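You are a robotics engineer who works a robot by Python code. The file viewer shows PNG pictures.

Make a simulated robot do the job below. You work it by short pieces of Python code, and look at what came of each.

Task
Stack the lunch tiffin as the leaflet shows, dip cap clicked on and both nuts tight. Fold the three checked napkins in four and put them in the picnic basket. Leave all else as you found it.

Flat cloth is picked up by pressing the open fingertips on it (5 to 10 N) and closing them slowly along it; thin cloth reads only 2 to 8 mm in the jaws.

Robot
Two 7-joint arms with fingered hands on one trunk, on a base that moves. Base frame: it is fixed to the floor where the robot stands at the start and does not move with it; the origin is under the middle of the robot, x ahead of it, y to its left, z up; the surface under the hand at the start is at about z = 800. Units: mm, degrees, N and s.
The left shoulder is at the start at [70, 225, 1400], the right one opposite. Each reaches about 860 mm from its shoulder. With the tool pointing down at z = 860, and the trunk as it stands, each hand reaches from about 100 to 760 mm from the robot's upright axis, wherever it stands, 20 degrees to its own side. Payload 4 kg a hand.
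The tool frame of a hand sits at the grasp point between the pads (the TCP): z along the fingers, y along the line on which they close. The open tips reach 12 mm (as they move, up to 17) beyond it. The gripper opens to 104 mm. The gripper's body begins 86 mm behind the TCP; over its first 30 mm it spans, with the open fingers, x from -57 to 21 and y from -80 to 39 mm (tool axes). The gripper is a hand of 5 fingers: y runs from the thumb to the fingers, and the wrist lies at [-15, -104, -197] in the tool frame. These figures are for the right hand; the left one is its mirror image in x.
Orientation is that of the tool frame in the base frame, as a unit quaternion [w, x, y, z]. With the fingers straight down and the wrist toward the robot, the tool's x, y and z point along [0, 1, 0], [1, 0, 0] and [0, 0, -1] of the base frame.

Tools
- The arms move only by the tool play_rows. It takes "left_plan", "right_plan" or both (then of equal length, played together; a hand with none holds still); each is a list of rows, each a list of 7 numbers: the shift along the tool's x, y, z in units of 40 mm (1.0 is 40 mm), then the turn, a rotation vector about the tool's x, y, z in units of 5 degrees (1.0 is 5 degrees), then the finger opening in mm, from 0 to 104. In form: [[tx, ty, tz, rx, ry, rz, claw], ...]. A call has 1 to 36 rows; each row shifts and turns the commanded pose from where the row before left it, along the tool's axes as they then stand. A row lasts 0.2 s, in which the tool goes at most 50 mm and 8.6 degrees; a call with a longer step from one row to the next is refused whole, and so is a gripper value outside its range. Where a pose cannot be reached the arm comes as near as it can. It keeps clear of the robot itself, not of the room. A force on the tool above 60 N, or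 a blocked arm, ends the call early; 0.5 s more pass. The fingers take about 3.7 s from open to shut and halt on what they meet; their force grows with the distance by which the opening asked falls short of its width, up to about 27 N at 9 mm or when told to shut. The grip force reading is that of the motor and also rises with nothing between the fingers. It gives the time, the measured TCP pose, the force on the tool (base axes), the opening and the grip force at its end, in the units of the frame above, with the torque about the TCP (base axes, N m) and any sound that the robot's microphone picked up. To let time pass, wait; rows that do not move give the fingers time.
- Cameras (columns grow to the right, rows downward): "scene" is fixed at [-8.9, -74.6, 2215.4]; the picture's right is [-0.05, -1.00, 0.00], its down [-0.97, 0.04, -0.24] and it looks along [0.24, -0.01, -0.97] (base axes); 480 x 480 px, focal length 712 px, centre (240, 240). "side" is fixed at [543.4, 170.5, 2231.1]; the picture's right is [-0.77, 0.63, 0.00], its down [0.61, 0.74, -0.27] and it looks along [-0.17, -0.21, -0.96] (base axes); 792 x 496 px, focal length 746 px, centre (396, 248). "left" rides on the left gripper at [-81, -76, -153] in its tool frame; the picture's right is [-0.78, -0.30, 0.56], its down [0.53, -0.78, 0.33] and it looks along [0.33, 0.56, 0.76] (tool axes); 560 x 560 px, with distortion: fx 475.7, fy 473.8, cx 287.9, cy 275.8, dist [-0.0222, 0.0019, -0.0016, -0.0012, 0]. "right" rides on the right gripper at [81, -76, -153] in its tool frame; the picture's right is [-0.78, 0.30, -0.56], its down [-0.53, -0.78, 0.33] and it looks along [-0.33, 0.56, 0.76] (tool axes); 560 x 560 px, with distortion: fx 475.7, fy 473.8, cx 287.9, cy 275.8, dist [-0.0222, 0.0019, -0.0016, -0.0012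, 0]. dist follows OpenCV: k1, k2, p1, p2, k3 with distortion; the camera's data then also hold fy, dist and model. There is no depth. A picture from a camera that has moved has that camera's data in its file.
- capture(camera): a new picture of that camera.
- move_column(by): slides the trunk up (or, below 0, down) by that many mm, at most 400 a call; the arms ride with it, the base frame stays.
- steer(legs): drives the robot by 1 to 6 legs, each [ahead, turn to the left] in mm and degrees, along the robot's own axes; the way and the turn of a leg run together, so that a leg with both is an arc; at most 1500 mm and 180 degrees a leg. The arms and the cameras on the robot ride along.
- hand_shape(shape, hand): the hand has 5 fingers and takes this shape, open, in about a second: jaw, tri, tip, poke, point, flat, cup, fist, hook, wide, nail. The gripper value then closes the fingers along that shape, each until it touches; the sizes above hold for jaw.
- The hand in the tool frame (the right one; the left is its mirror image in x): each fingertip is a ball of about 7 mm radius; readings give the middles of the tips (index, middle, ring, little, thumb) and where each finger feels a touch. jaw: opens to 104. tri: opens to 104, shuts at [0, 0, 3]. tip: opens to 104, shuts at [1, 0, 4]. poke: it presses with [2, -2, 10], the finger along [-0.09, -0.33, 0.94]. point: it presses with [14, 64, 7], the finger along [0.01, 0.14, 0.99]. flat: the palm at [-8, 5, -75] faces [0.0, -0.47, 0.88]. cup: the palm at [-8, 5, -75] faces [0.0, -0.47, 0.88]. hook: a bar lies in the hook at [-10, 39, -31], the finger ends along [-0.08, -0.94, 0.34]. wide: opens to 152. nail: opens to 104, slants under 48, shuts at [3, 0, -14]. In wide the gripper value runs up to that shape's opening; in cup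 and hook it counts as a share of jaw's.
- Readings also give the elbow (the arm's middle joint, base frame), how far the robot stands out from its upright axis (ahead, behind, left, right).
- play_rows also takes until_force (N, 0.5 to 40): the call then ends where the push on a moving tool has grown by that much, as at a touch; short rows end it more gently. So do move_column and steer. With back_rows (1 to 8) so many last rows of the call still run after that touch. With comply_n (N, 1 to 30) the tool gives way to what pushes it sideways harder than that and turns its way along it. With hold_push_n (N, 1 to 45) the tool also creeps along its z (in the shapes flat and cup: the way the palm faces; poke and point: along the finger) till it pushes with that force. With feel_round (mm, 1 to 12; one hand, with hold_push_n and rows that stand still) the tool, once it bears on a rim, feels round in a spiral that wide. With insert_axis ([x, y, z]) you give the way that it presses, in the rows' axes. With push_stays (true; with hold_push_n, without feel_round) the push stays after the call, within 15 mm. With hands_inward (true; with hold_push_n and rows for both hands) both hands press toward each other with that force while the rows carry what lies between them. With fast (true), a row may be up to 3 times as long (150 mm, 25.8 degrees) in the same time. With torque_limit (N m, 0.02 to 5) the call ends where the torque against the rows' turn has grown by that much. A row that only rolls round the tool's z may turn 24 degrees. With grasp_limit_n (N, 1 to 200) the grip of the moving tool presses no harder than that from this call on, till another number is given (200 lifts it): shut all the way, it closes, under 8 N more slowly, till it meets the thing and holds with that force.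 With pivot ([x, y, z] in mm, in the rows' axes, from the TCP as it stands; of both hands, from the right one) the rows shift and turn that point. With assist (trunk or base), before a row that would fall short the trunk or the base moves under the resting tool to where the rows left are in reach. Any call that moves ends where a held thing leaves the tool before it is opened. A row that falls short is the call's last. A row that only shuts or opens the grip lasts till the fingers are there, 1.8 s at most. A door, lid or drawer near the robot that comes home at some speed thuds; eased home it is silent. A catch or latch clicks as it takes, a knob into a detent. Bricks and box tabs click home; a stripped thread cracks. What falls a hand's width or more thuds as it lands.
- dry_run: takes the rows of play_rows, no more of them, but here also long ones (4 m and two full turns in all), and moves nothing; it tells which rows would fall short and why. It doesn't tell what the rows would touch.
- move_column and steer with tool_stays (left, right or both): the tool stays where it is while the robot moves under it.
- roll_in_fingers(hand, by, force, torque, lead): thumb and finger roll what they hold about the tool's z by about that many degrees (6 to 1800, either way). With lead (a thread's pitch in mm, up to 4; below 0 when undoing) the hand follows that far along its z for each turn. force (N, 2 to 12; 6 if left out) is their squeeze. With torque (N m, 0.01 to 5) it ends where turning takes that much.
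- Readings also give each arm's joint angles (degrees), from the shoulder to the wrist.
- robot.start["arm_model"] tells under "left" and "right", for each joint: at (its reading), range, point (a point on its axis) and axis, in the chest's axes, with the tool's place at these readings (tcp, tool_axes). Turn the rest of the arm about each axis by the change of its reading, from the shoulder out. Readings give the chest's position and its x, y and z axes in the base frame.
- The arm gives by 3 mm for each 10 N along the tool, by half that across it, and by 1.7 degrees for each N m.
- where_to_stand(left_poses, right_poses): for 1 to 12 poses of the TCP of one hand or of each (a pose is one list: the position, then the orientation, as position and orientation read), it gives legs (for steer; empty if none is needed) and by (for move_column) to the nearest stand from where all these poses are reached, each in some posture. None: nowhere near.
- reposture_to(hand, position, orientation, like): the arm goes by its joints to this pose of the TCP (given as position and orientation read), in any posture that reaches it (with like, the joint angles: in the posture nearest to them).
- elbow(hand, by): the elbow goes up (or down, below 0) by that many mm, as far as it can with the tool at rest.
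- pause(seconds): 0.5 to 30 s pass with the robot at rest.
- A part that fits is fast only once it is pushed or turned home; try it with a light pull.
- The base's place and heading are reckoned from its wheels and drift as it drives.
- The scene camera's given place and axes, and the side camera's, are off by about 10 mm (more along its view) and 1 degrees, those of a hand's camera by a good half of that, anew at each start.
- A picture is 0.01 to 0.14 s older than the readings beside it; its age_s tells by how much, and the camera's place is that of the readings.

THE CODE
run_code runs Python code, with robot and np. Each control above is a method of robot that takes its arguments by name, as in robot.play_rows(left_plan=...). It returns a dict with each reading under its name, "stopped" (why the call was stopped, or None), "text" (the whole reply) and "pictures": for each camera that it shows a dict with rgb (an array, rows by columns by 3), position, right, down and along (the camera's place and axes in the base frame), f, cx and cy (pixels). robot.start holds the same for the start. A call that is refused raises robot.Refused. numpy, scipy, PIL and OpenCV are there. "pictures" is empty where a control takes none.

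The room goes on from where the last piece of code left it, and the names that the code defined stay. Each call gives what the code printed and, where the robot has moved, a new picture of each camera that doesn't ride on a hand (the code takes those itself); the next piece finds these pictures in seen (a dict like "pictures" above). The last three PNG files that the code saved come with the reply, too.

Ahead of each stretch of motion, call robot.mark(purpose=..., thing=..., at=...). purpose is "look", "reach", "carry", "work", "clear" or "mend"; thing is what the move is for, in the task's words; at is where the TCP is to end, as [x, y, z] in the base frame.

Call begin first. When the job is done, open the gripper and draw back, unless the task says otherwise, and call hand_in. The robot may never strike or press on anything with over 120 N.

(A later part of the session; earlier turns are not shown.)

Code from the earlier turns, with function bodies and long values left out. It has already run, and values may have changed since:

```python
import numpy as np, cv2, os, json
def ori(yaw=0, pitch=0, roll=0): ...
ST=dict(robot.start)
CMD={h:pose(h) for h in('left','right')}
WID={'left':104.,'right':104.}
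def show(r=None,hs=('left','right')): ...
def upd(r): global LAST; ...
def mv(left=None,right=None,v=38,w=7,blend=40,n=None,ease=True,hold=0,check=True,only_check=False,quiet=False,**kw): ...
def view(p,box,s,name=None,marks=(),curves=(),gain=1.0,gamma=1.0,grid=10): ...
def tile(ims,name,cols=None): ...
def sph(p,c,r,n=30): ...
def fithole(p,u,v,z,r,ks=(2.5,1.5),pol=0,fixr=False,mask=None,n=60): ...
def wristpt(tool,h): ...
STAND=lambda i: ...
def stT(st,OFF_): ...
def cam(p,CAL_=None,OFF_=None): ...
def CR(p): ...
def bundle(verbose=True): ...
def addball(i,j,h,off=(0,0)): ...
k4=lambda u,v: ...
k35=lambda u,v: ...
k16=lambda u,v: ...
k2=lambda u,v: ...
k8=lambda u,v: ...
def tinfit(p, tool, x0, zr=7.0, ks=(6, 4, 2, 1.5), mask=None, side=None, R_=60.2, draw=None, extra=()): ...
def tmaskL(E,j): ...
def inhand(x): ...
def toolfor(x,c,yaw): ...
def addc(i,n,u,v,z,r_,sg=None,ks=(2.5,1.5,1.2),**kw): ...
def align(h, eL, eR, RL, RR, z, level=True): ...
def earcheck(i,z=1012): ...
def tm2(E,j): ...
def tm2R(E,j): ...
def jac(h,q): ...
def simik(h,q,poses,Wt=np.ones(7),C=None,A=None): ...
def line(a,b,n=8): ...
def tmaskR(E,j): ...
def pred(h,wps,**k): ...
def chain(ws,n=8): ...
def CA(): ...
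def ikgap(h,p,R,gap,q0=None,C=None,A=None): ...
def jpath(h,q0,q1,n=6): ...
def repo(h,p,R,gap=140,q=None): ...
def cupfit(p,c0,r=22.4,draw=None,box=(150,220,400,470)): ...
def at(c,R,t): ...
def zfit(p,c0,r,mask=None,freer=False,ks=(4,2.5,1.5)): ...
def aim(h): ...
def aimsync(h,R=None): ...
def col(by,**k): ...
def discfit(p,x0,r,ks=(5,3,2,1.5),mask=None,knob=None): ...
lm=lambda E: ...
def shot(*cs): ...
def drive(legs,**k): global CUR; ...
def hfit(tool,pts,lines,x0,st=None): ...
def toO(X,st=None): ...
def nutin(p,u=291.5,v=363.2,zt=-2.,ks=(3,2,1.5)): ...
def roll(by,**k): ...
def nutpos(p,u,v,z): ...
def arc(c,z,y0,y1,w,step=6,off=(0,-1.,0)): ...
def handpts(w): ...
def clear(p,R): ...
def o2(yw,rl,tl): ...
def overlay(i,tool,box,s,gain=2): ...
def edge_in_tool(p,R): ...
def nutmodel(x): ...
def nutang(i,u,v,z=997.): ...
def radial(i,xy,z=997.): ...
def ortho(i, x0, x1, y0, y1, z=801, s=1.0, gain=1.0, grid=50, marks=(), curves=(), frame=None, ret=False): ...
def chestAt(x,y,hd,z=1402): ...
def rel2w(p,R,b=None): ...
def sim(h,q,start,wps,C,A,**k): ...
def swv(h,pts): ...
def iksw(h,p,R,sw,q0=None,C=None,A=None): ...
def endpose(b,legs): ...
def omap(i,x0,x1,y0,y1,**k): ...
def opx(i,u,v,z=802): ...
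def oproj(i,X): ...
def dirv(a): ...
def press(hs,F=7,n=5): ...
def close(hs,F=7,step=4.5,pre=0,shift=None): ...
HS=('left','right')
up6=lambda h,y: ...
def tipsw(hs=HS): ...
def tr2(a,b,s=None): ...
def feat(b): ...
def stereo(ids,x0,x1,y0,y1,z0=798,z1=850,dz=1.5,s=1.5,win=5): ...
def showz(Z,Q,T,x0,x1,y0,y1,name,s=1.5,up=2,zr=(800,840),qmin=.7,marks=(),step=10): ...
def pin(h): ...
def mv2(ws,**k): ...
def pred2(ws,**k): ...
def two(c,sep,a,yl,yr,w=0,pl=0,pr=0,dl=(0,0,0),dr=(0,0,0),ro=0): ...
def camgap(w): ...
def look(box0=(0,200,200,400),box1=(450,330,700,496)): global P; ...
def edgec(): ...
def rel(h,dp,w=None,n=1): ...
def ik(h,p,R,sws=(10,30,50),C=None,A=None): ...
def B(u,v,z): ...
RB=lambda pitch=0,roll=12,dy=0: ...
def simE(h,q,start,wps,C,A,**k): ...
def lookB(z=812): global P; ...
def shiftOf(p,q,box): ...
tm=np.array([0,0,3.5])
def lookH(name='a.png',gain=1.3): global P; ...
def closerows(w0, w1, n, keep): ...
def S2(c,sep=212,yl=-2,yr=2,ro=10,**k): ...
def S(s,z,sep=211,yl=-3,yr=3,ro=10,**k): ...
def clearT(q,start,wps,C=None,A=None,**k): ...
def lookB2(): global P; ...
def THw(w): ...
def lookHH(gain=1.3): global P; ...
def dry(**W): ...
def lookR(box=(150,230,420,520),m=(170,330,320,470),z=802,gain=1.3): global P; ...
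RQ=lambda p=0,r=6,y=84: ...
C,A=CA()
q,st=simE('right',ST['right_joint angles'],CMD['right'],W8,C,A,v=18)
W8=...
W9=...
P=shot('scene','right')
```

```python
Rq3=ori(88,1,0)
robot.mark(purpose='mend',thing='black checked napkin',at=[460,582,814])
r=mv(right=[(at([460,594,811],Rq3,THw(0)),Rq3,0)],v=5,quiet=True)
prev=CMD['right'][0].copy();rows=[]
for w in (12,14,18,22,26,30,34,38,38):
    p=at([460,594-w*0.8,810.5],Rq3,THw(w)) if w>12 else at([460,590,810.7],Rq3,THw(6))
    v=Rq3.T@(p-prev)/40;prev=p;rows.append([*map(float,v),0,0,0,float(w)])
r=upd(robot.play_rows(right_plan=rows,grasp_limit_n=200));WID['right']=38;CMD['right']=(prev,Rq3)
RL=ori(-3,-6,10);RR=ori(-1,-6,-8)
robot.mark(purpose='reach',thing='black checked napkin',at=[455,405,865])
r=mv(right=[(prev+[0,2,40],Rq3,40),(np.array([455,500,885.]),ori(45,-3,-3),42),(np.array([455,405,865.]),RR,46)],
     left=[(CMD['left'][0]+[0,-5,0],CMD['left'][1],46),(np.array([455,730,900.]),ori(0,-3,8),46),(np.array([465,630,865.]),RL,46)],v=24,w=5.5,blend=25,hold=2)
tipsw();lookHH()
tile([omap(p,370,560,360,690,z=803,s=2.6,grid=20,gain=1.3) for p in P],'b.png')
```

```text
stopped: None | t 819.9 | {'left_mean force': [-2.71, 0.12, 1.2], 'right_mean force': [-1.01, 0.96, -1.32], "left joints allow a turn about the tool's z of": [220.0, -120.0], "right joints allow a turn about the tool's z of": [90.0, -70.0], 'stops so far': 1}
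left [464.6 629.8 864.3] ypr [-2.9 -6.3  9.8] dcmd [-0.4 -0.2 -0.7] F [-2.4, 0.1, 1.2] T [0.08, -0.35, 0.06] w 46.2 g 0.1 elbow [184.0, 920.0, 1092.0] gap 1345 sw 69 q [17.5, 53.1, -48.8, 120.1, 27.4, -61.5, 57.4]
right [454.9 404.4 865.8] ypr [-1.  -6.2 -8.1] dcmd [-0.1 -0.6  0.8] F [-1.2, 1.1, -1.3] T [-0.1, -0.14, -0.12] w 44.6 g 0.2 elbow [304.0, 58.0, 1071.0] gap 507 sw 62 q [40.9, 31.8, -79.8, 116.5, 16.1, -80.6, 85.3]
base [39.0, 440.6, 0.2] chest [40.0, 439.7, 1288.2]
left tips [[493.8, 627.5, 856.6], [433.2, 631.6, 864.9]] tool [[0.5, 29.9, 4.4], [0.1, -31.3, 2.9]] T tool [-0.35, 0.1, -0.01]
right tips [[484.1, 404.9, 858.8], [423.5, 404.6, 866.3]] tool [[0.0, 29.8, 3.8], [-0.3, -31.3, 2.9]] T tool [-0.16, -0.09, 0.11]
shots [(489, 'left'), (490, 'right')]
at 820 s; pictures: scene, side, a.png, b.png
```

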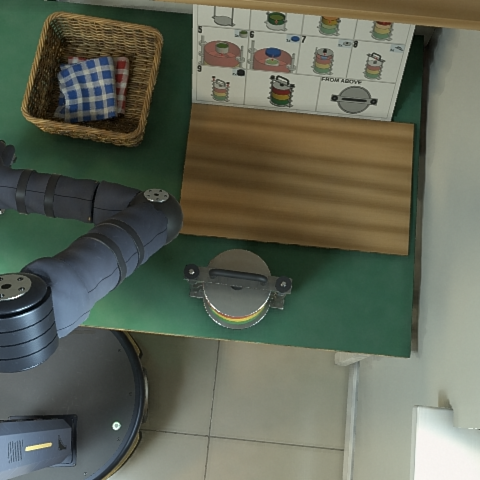

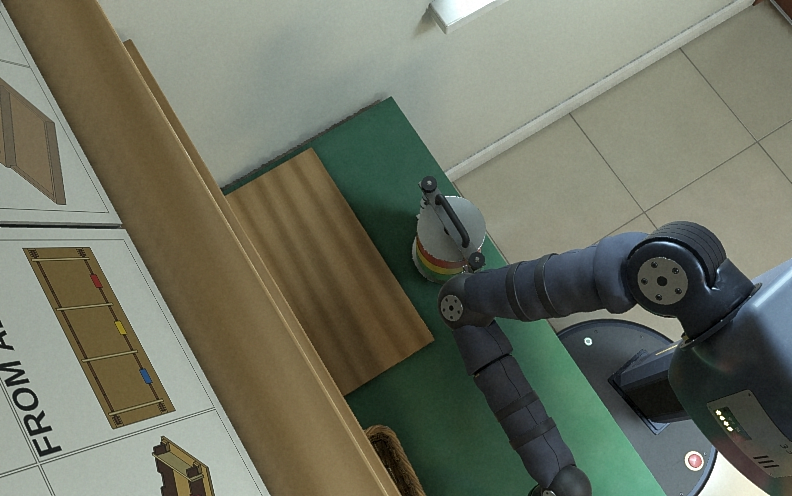

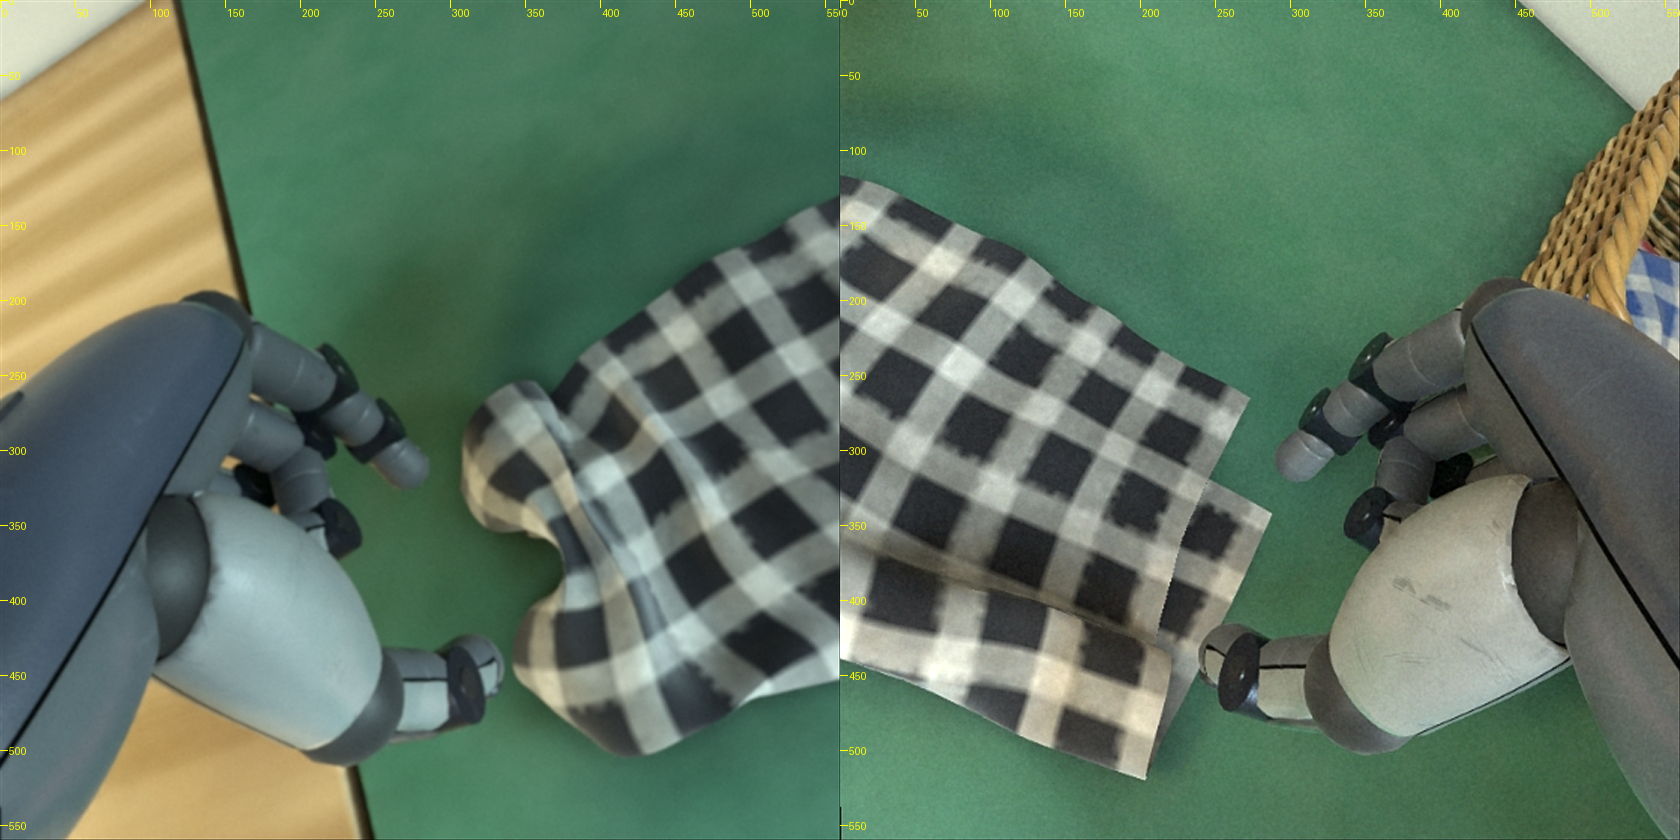

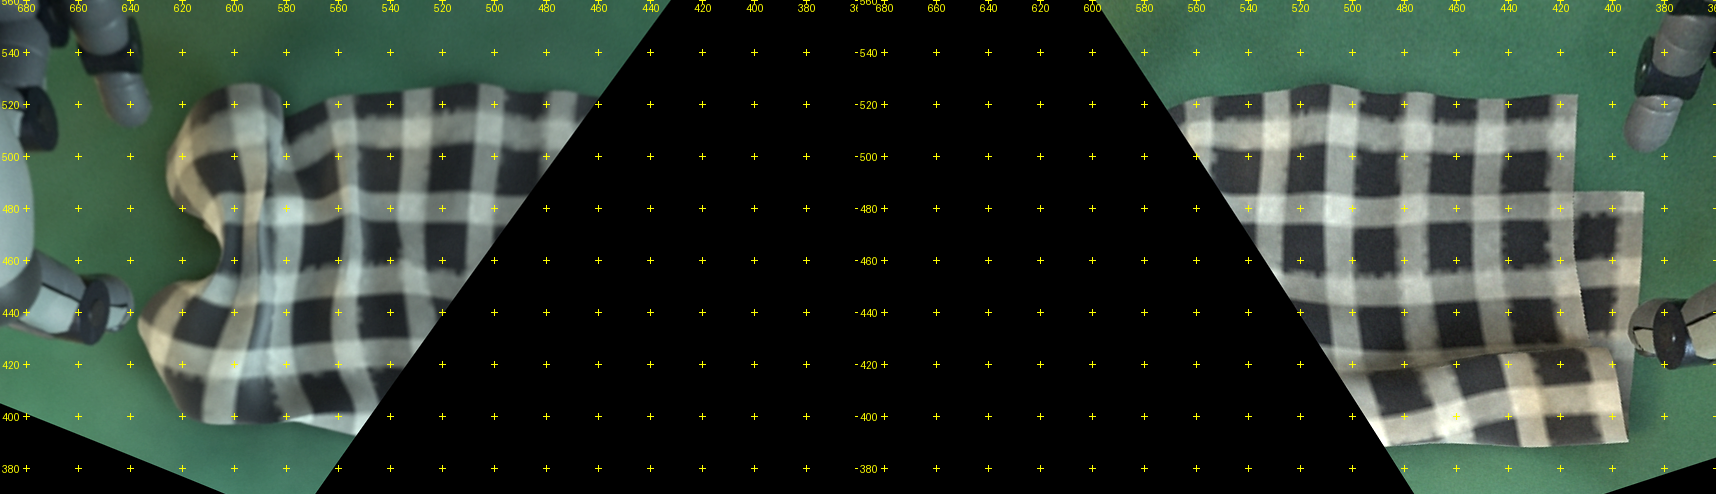

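```python
robot.mark(purpose='mend',thing='black checked napkin',at=[455,405,865])
r=upd(robot.elbow(hand='right',by=110));show(r,('right',));aimsync('right',RR)
IX={h:np.array(ST[h+'_fingertips'])[0] for h in HS}
tr_=np.array([494,430,812.])
robot.mark(purpose='mend',thing='black checked napkin',at=at(tr_,RR,IX['right']).tolist())
r=mv(right=[(at(tr_+[0,0,22],RR,IX['right']),RR,46),(at(tr_,RR,IX['right']),RR,46)],v=12,blend=10)
tipsw(('right',));lookHH()
```

```text
stopped: None | t 821.2 | {'stops so far': 1}
right [455.6 404.9 866. ] ypr [-1.  -6.2 -8. ] dcmd [ 0.6 -0.1  1. ] F [1.0, 0.1, -0.4] T [-0.06, 0.17, 0.12] w 44.8 g 0.1 elbow [387.0, 72.0, 1179.0] gap 532 sw 93 q [69.6, 29.1, -112.0, 116.4, 24.7, -71.2, 110.7]
base [39.0, 440.6, 0.2] chest [40.3, 440.2, 1289.1]
stopped: None | t 822.9 | {"right joints allow a turn about the tool's z of": [110.0, -360.0], 'stops so far': 1}
right [464.5 429.7 818.7] ypr [-0.8 -6.2 -7.9] dcmd [-0.2  0.1 -0.1] F [0.0, -1.2, -0.7] T [0.29, 0.0, 0.07] w 44.8 g 0.1 elbow [389.0, 104.0, 1150.0] gap 564 sw 91 q [64.8, 22.9, -113.0, 105.9, 21.8, -67.4, 111.5]
base [39.0, 440.6, 0.2] chest [40.0, 439.7, 1289.3]
right tips [[493.7, 430.2, 811.8], [433.1, 429.8, 819.2]] tool [[0.0, 29.8, 3.8], [-0.3, -31.3, 2.9]] T tool [0.01, 0.28, -0.1]
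shots [(491, 'left'), (492, 'right')]
at 823 s; pictures: scene, side, a.png
```

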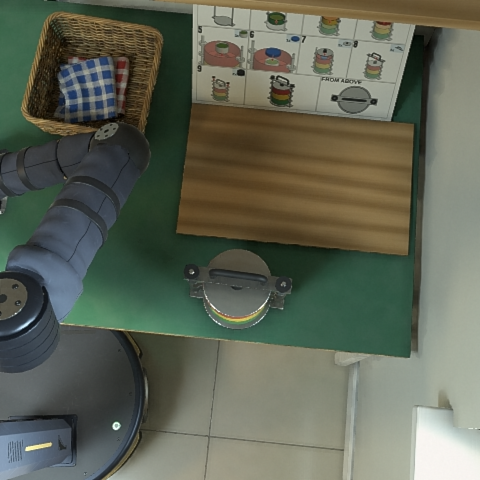

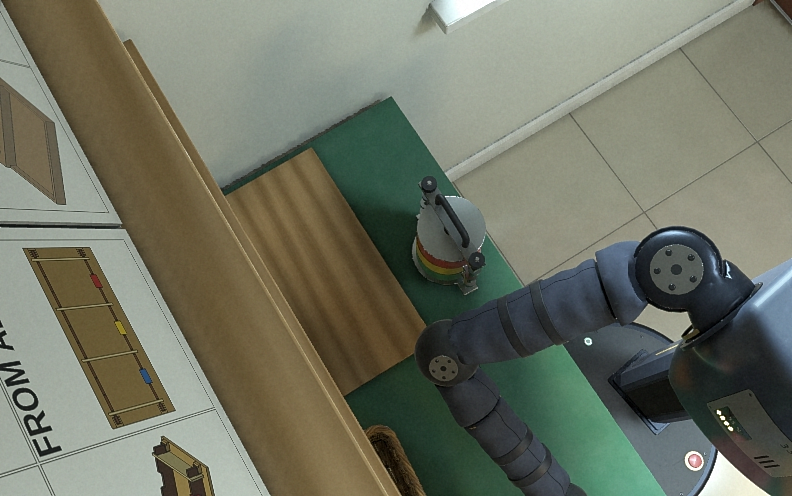

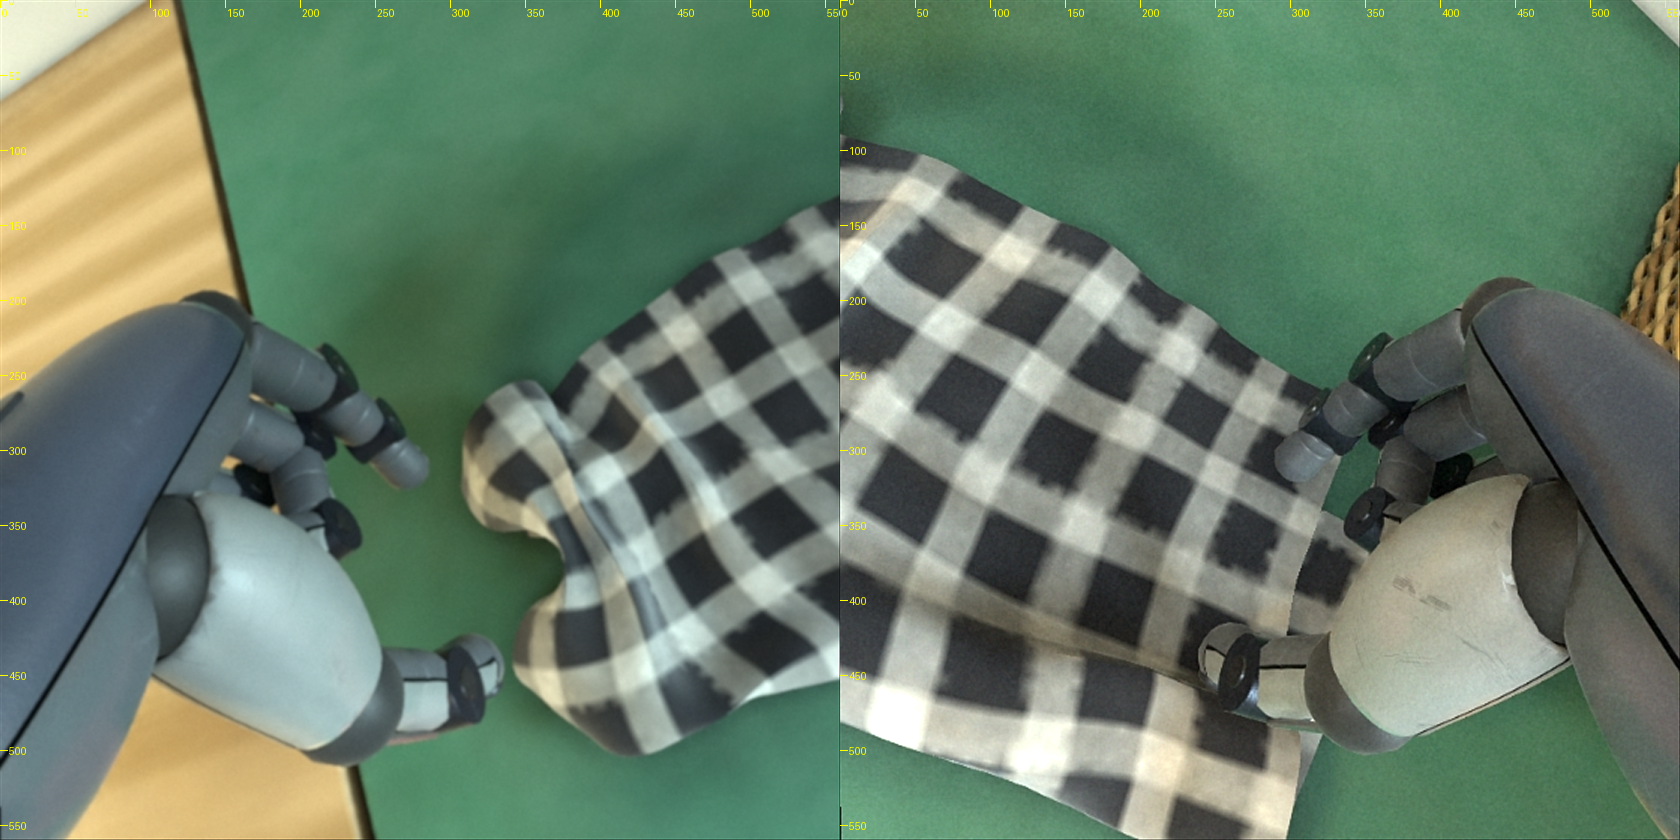

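```python
r=mv(right=[(at([478,431,811.5],RR,IX['right']),RR,46)],v=8,quiet=True)
r=press(('right',),F=5,n=4)
robot.mark(purpose='mend',thing='black checked napkin',at=[418,404,815])
r=upd(robot.play_rows(right_plan=rel('right',[-32,-28,0],n=8),hold_push_n=5.5));show(r,('right',));tipsw(('right',))
lookHH()
tile([omap(p,340,560,350,670,z=803,s=2.7,grid=20,gain=1.3) for p in P],'b.png')
```

```text
stopped: None | t 825.1 | {'left_mean force': [-0.8, 2.74, 0.88], 'right_mean force': [1.2, 0.25, 2.86], "right joints allow a turn about the tool's z of": [100.0, -360.0], 'stops so far': 1}
right [448.8 430.9 815.6] ypr [-1.  -5.9 -8.1] dcmd [ 0.1  0.3 -2.7] F [1.0, -0.5, 5.3] T [-0.08, -0.16, -0.03] w 45.0 g 0.1 elbow [385.0, 104.0, 1141.0] gap 563 sw 89 q [63.0, 22.9, -113.2, 107.7, 19.2, -69.6, 113.0]
base [39.0, 440.6, 0.2] chest [39.6, 439.6, 1289.4]
stopped: None | t 827.2 | {"right joints allow a turn about the tool's z of": [90.0, -360.0], 'stops so far': 1}
right [417.9 406.  815.4] ypr [-0.6 -5.4 -8.3] dcmd [-30.8 -24.6  -2.9] F [5.0, 2.7, 8.0] T [-0.01, 0.19, 0.08] w 46.2 g 0.0 elbow [370.0, 78.0, 1136.0] gap 536 sw 88 q [61.0, 27.8, -114.8, 114.4, 13.8, -72.0, 114.9]
base [39.0, 440.6, 0.2] chest [39.7, 439.9, 1289.4]
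right tips [[449.3, 406.2, 808.2], [386.5, 406.0, 815.4]] tool [[-0.5, 31.9, 4.2], [-0.3, -31.3, 2.9]] T tool [0.2, -0.02, -0.05]
shots [(493, 'left'), (494, 'right')]
at 827 s; pictures: scene, side, a.png, b.png
```

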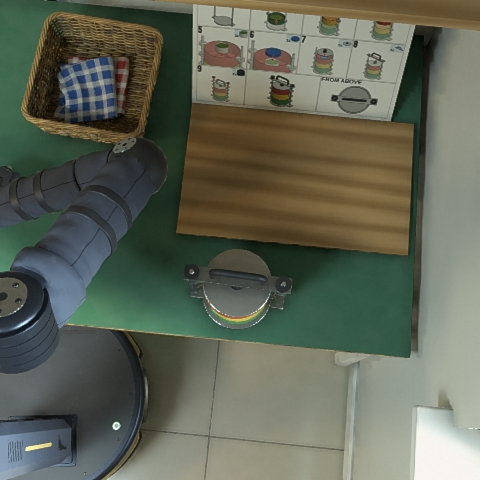

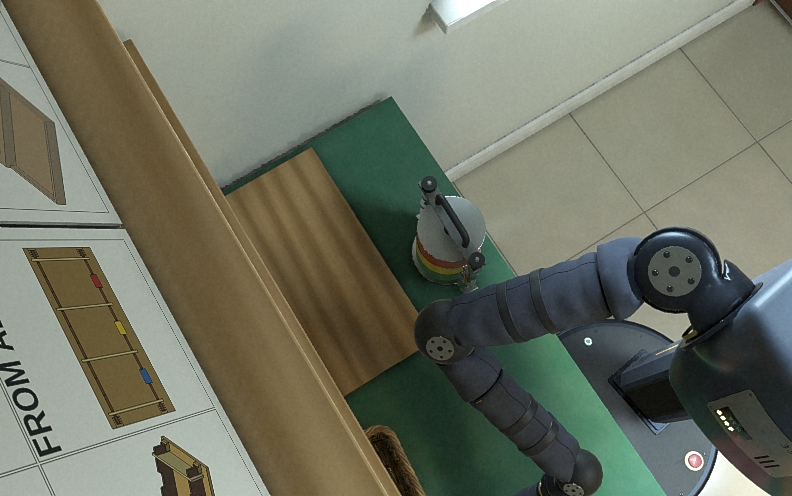

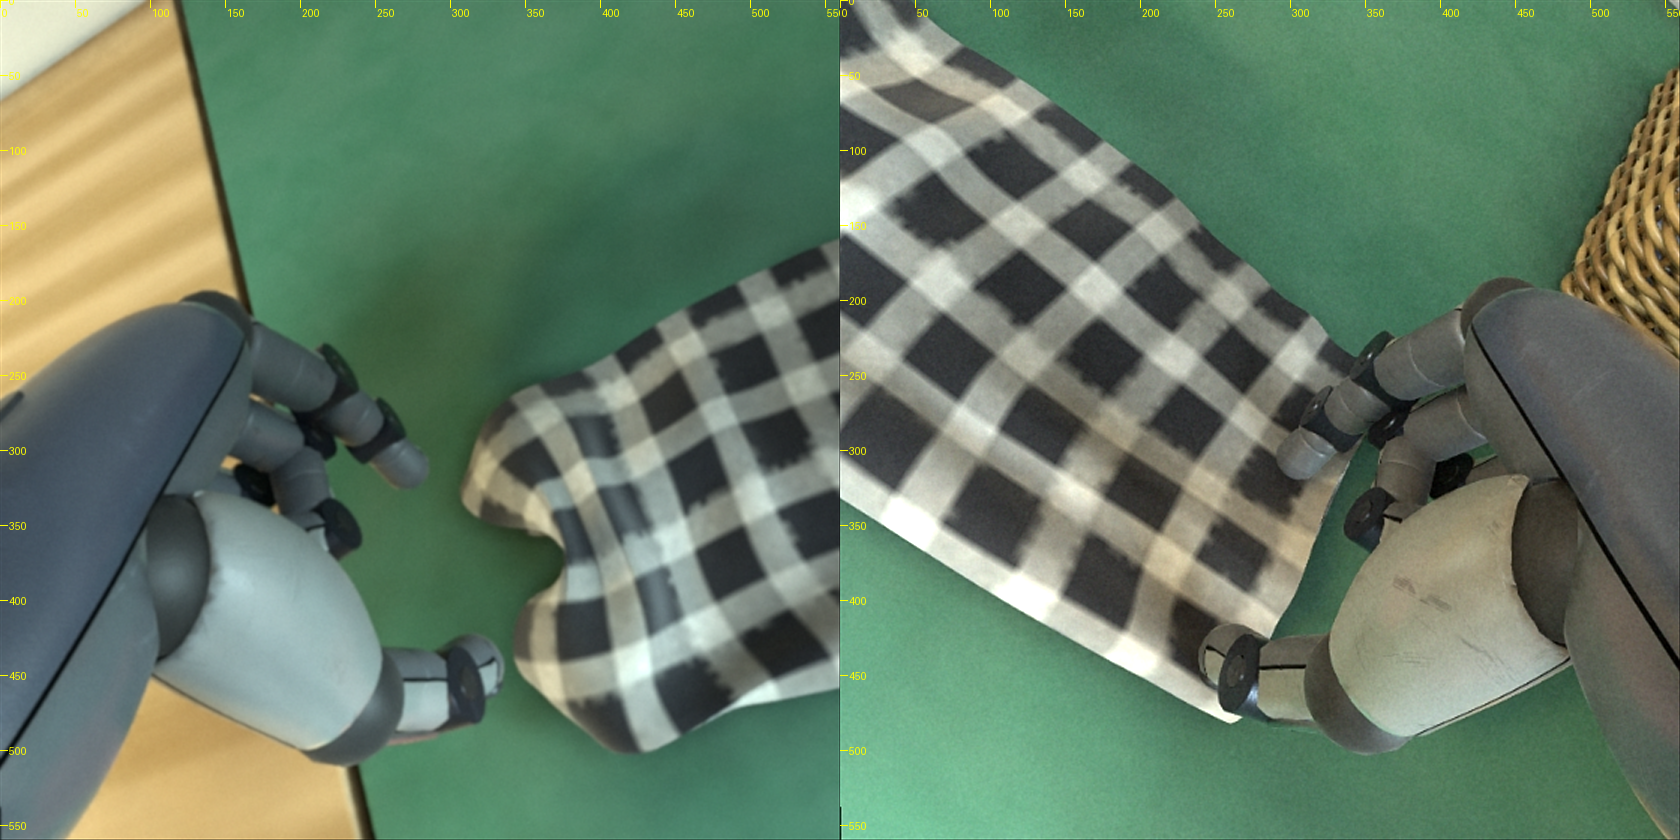

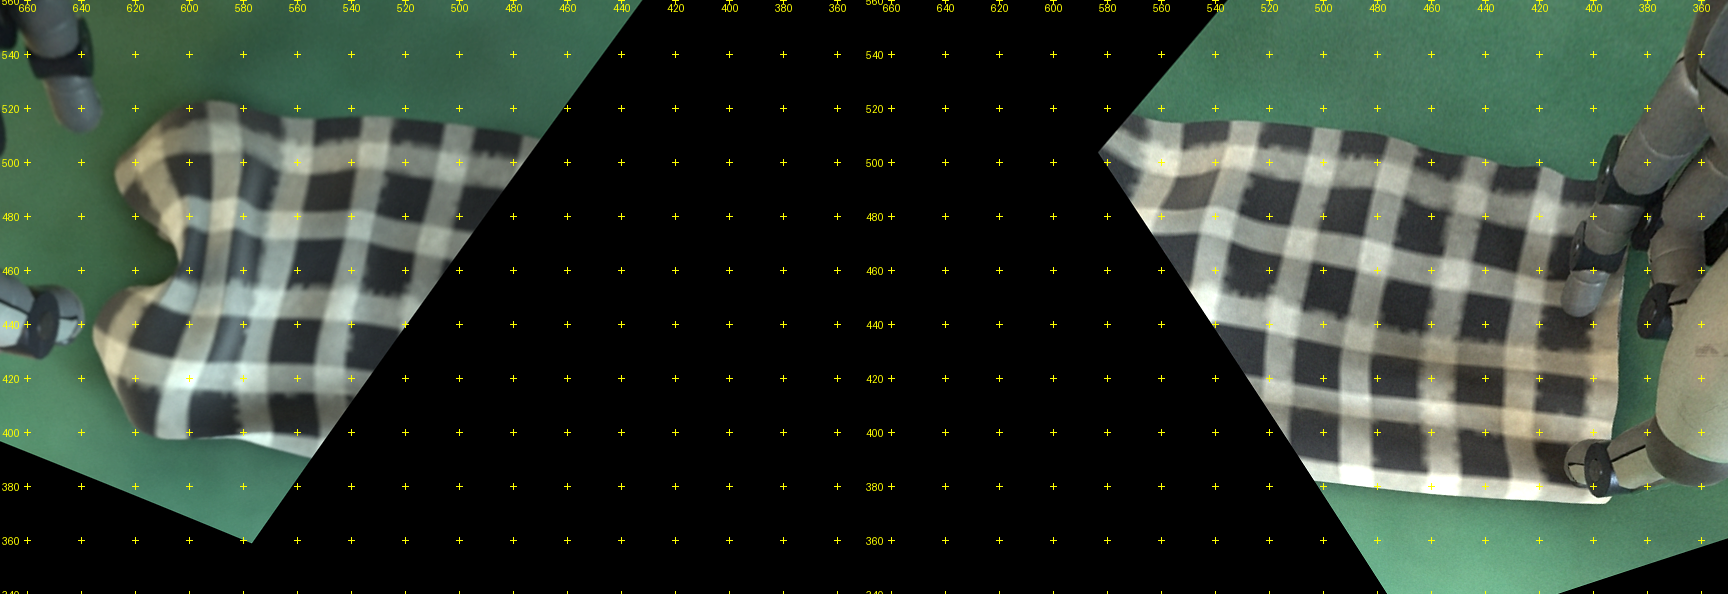

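```python
robot.mark(purpose='mend',thing='black checked napkin',at=[410,402,815])
r=upd(robot.play_rows(right_plan=rel('right',[-8,-4,0],n=3),hold_push_n=5));aimsync('right')
pr0=CMD['right'][0]
RP=ori(82,0,0);RLv=ori(-60,0,0)
Lw=[(np.array([465,690,880.]),ori(-25,-3,5),46),(np.array([480,765,880.]),RLv,46)]
Rw=[(pr0+[0,0,30],CMD['right'][1],46),(np.array([445,470,880.]),ori(35,-3,-4),50),(np.array([465,575,875.]),RP,56)]
clearT(ST['right_joint angles'],CMD['right'],Rw,v=26,w=6)
robot.mark(purpose='reach',thing='black checked napkin',at=[465,575,875])
r=mv(left=Lw,right=Rw,v=26,w=6,blend=20,hold=2)
P=shot('left','right')
tile([view(P[0],(230,0,560,330),2.6,grid=20,gain=1.3),view(P[1],(0,200,360,560),2.4,grid=20,gain=1.3)],'d.png')
tile([omap(p,370,550,490,660,z=803,s=4.6,grid=10,gain=1.3) for p in P],'b.png')
```

```text
tiffin clearance 131
stopped: None | t 832.2 | {'left_mean force': [-0.11, -0.83, -0.1], 'right_mean force': [-1.26, 0.49, -1.28], "left joints allow a turn about the tool's z of": [150.0, -20.0], "right joints allow a turn about the tool's z of": [0.0, 0.0], 'stops so far': 1}
left [479.9 765.3 879.6] ypr [-60.1   0.2   0.4] dcmd [-0.1  0.3 -0.4] F [0.0, -1.0, -0.2] T [0.17, 0.08, -0.17] w 46.2 g 0.0 elbow [174.0, 974.0, 1190.0] gap 1398 sw 94 q [27.9, 71.9, -53.5, 100.2, 99.6, -42.2, -52.0]
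right [466.5 574.8 874.1] ypr [81.7 -0.2 -0.2] dcmd [ 1.5 -0.2 -0.9] F [-1.2, 0.4, -1.5] T [0.07, -0.21, -0.15] w 54.3 g 0.1 elbow [438.0, 213.0, 1245.0] gap 678 sw 112 q [84.4, 3.3, -123.2, 87.9, 74.0, -20.1, 15.2]
base [39.0, 440.6, 0.2] chest [40.0, 439.7, 1287.8]
shots [(495, 'left'), (496, 'right')]
at 832 s; pictures: scene, side, d.png, b.png
```

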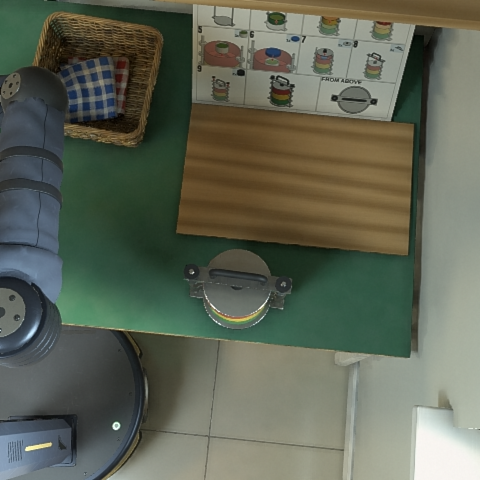

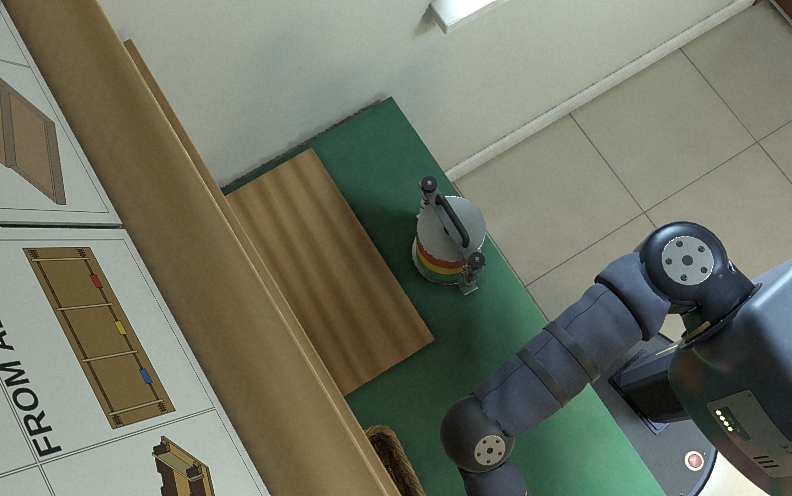

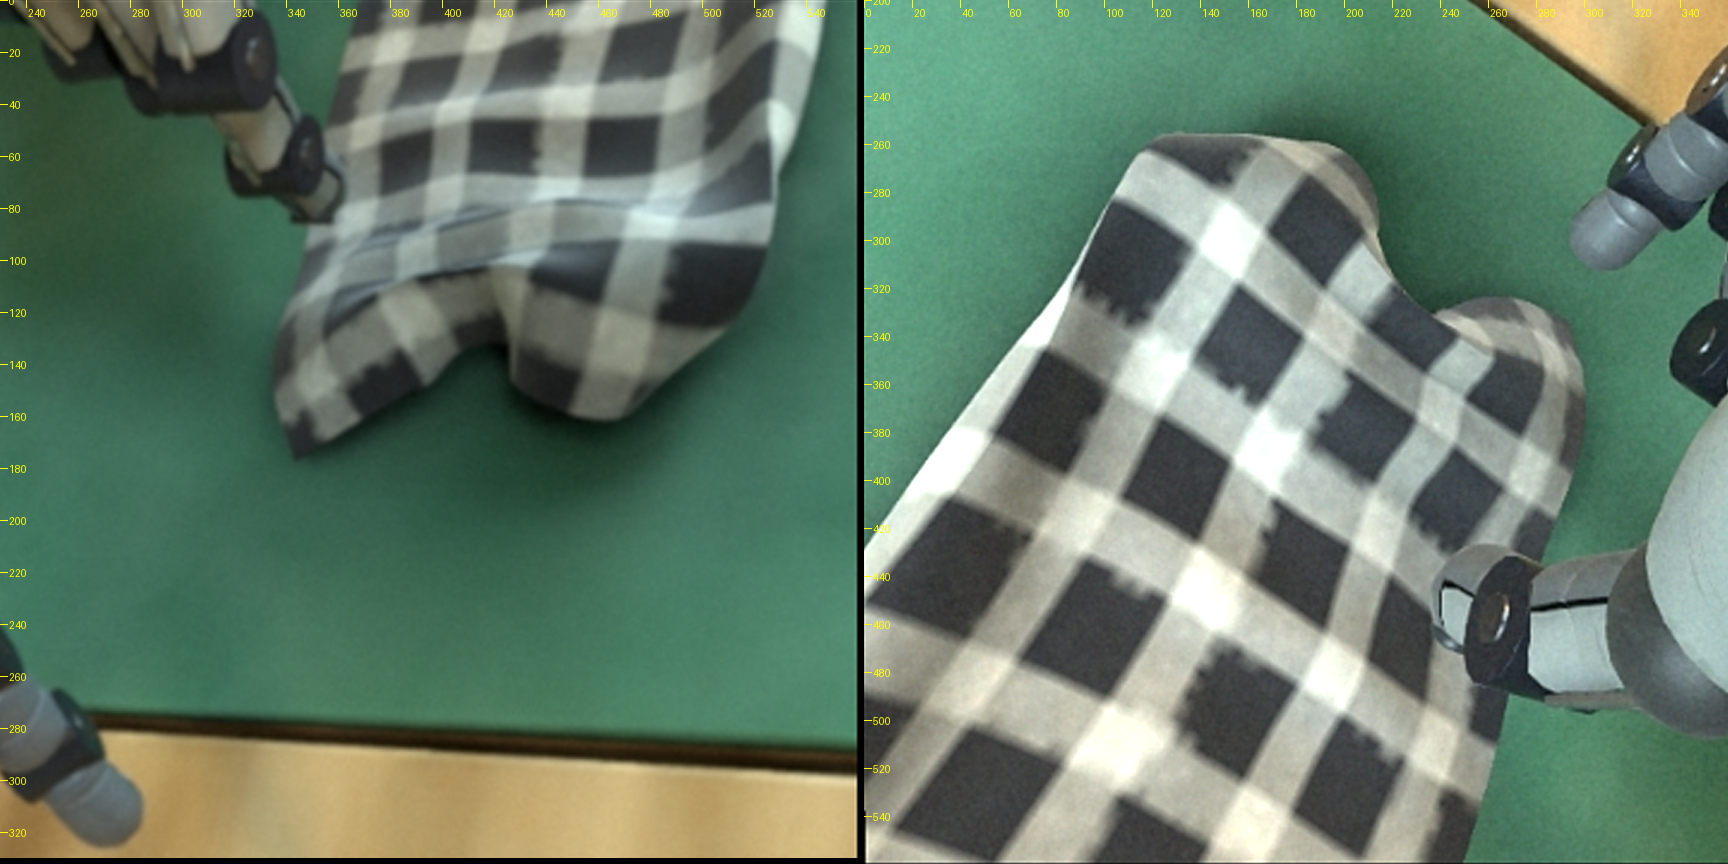

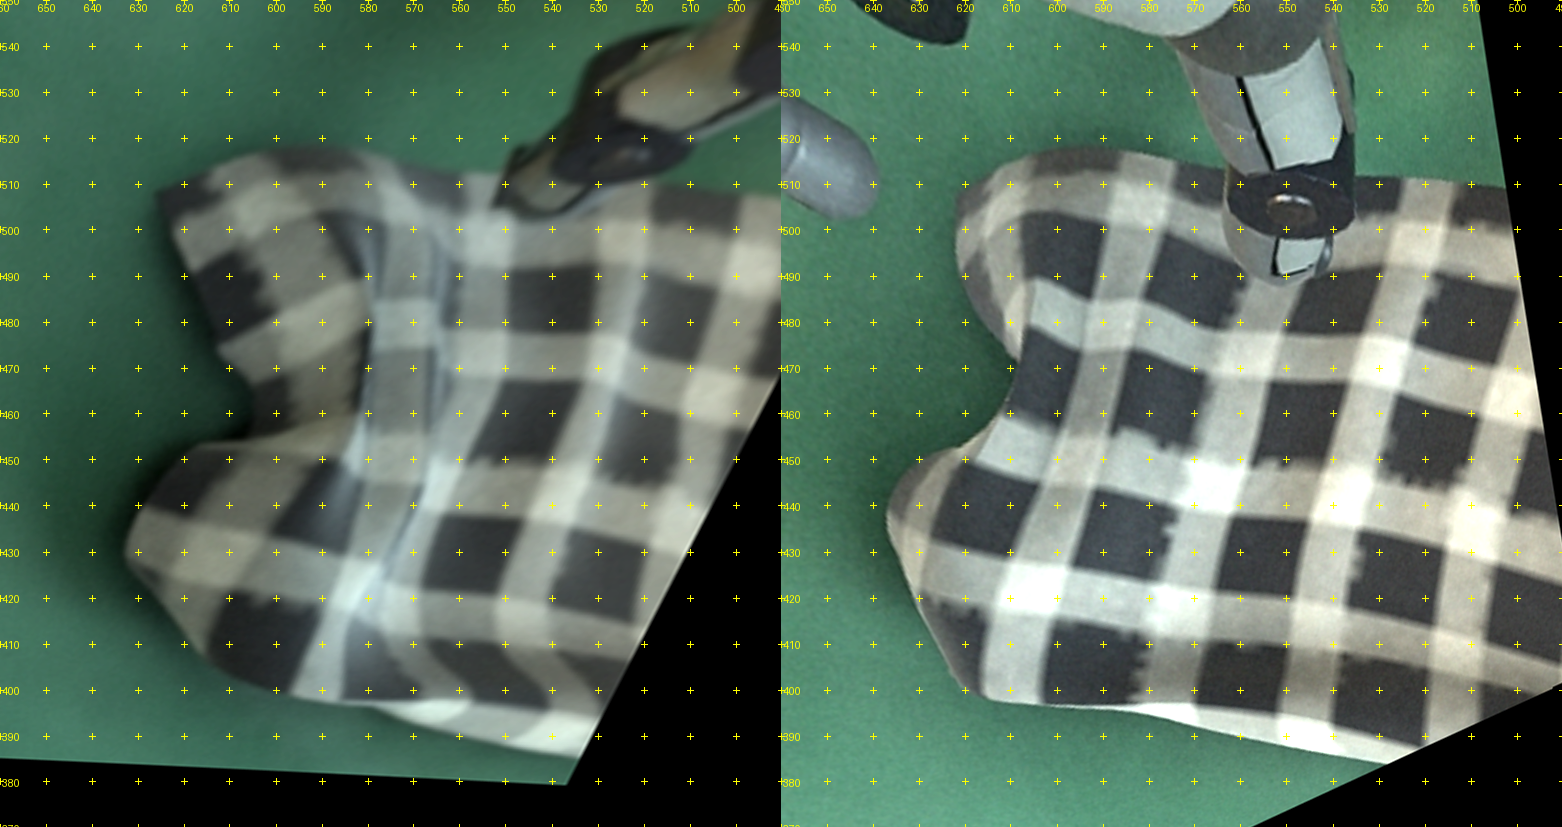

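```python
def crossings():
    out=[]
    for a_,b_ in (((590,480.5),(573,480.5)),((604,420),(583,420)),((567,445),(563.5,445)),((597,450),(575,450)),((581,505),(572,507)),((528,470),(528,472))):
        A_=np.array([a_[1],a_[0],803.]);B_=np.array([b_[1],b_[0],803.])
        ca=toO(np.array(cam(496)['position']));cb=toO(np.array(cam(495)['position']))
        da=A_-ca;db=B_-cb
        M=np.stack([da,-db],1);t=np.linalg.lstsq(M,cb-ca,rcond=None)[0]
        print(((ca+t[0]*da+cb+t[1]*db)/2).round(1),np.linalg.norm(ca+t[0]*da-cb-t[1]*db).round(1))
try: crossings()
except Exception as e: print(e,type(cam(496)))
Z,Q,T=stereo([493,495],380,540,510,650,z0=798,z1=845,win=4)
Z2,Q2,T2=stereo([495,496],380,540,510,650,z0=798,z1=845,win=4)
showz(Z2,Q2,T2,380,540,510,650,'c.png',up=3,zr=(800,835),qmin=.6)
```

```text
[474.2 585.3 816.1] 0.0
[416.6 597.2 819. ] 0.1
[444.1 566.3 805.8] 0.0
[444.2 590.4 819.7] 0.0
[501.9 578.9 809.9] 1.7
[471.1 528.1 802.7] 1.8
at 832 s; pictures: c.png
```

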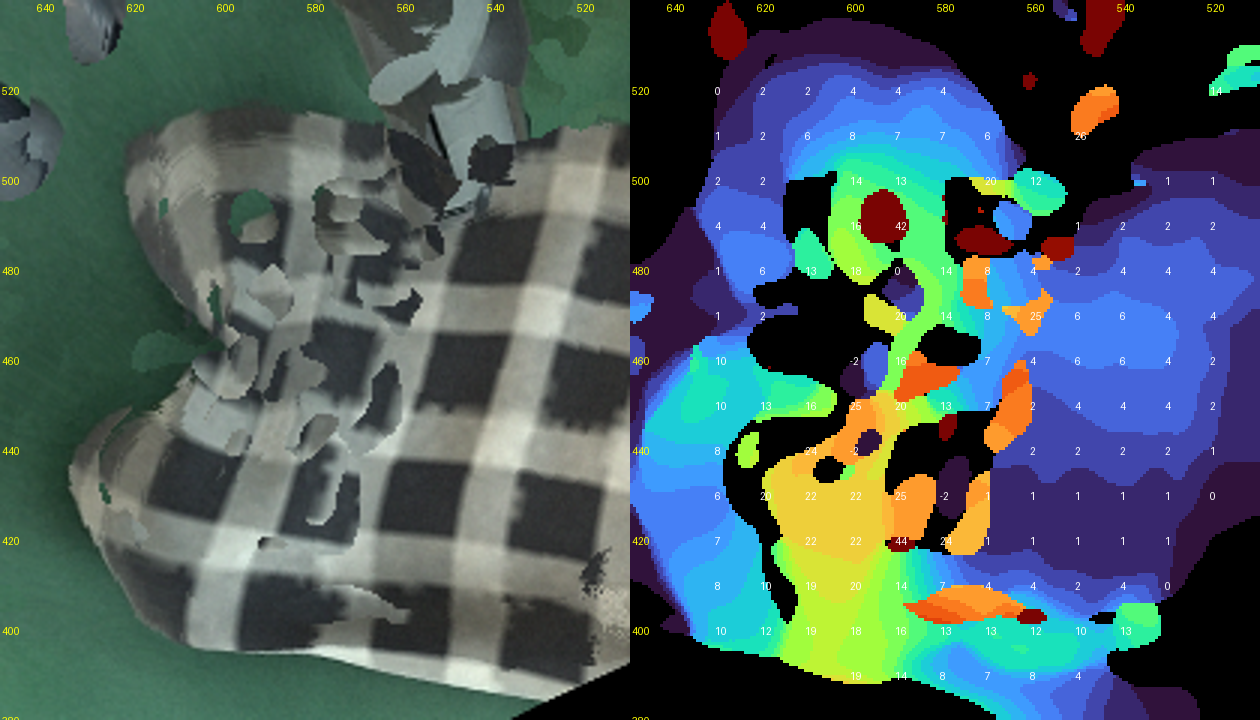

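```python
RP=ori(81,-1,0)
pq=at([471,588.5,809.6],RP,tm)
robot.mark(purpose='reach',thing='black checked napkin',at=pq.tolist())
r=mv(right=[(pq+[0,0,30],RP,52),(pq,RP,52)],v=11,blend=10,hold=2)
tipsw(('right',))
P=shot('left','right')
tile([view(P[0],(280,0,560,240),3,grid=20,gain=1.3),view(P[1],(130,220,410,500),2.6,grid=20,gain=1.3)],'d.png')
```

```text
stopped: None | t 834.3 | {'left_mean force': [0.67, -0.19, 0.4], 'right_mean force': [-1.08, 1.02, 0.7], 'right_touch': [[2.9, 36.2, 12.1], None, None, None, None], "right joints allow a turn about the tool's z of": [0.0, 0.0], 'stops so far': 1}
right [471.6 588.7 812.6] ypr [80.9 -1.2 -0.3] dcmd [ 0.6  0.1 -0.5] F [-0.9, 1.0, 0.9] T [-0.11, -0.18, -0.15] w 53.4 g 0.1 elbow [419.0, 225.0, 1171.0] gap 688 sw 100 q [70.7, 1.5, -116.7, 75.7, 73.2, -24.3, 4.1]
base [39.0, 440.6, 0.2] chest [40.0, 439.8, 1288.8]
right tips [[477.2, 622.0, 807.3], [466.3, 555.7, 810.5]] tool [[-0.3, 33.9, 4.6], [0.0, -33.4, 2.8]] T tool [0.08, -0.19, 0.15]
shots [(497, 'left'), (498, 'right')]
at 834 s; pictures: scene, side, d.png
```

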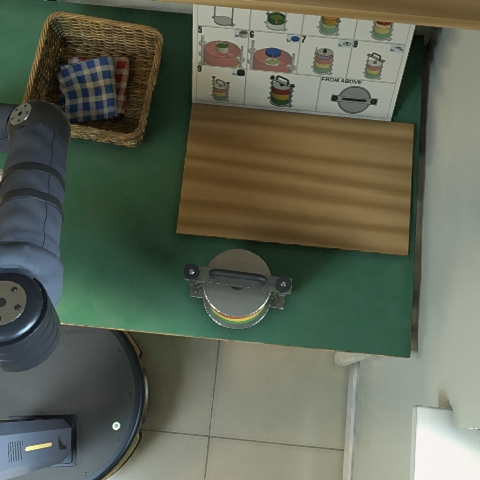

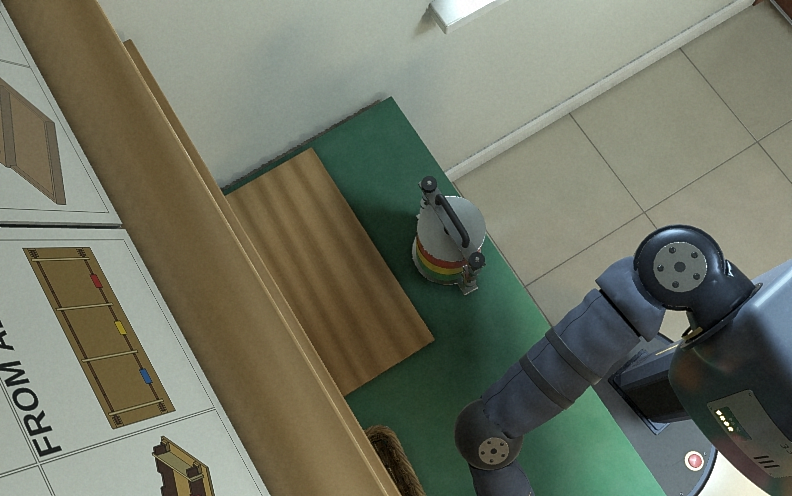

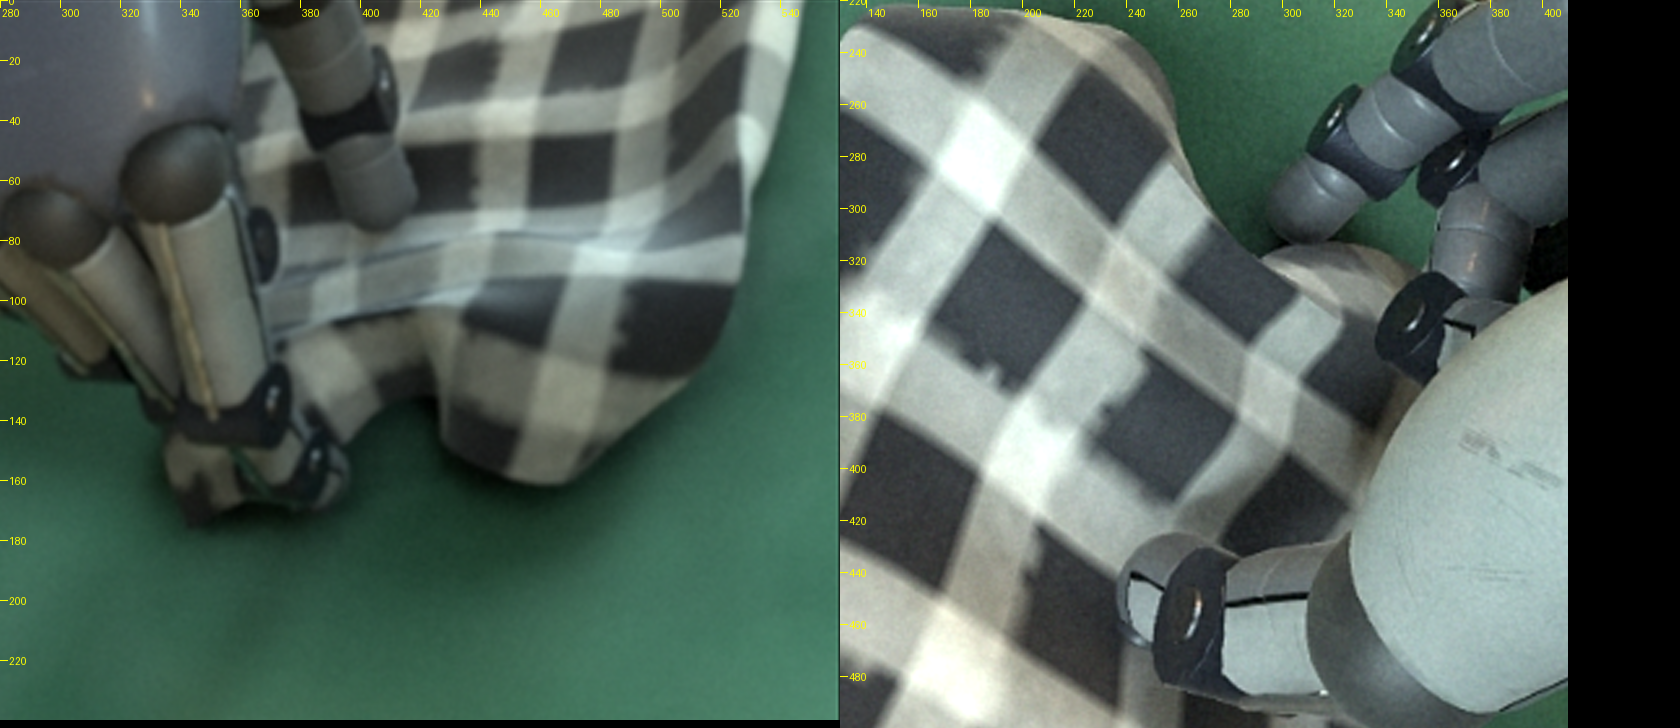

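```python
robot.mark(purpose='reach',thing='black checked napkin',at=[468,569,812])
rows=[[0,-2.4/40 if i<8 else 0,0,0,0,0,float(52-4.2*(i+1))] for i in range(10)]
r=upd(robot.play_rows(right_plan=rows,grasp_limit_n=200));WID['right']=10;show(r,('right',));tipsw(('right',))
P=shot('left','right')
tile([view(P[0],(280,0,560,240),3,grid=20,gain=1.3),view(P[1],(130,220,410,500),2.6,grid=20,gain=1.3)],'d.png')
```

```text
stopped: None | t 837.1 | {'left_mean force': [0.73, -0.21, 0.4], 'right_mean force': [0.53, 3.08, -0.32], "right joints allow a turn about the tool's z of": [0.0, 0.0], 'stops so far': 1}
right [468.9 569.5 812.7] ypr [80.9 -1.2 -0.3] dcmd [ -2.1 -19.1  -0.4] F [0.7, 3.1, 0.0] T [-0.39, 0.11, 0.03] w 12.2 g 11.1 elbow [420.0, 206.0, 1173.0] gap 669 sw 100 q [71.0, 4.7, -116.8, 79.3, 70.8, -24.1, 5.5]
base [39.0, 440.6, 0.2] chest [39.9, 439.8, 1288.8]
right tips [[468.4, 579.5, 810.3], [467.4, 564.6, 811.7]] tool [[2.1, 9.8, 2.2], [0.7, -5.1, 1.1]] T tool [0.4, 0.05, -0.03]
shots [(499, 'left'), (500, 'right')]
at 837 s; pictures: scene, side, d.png
```

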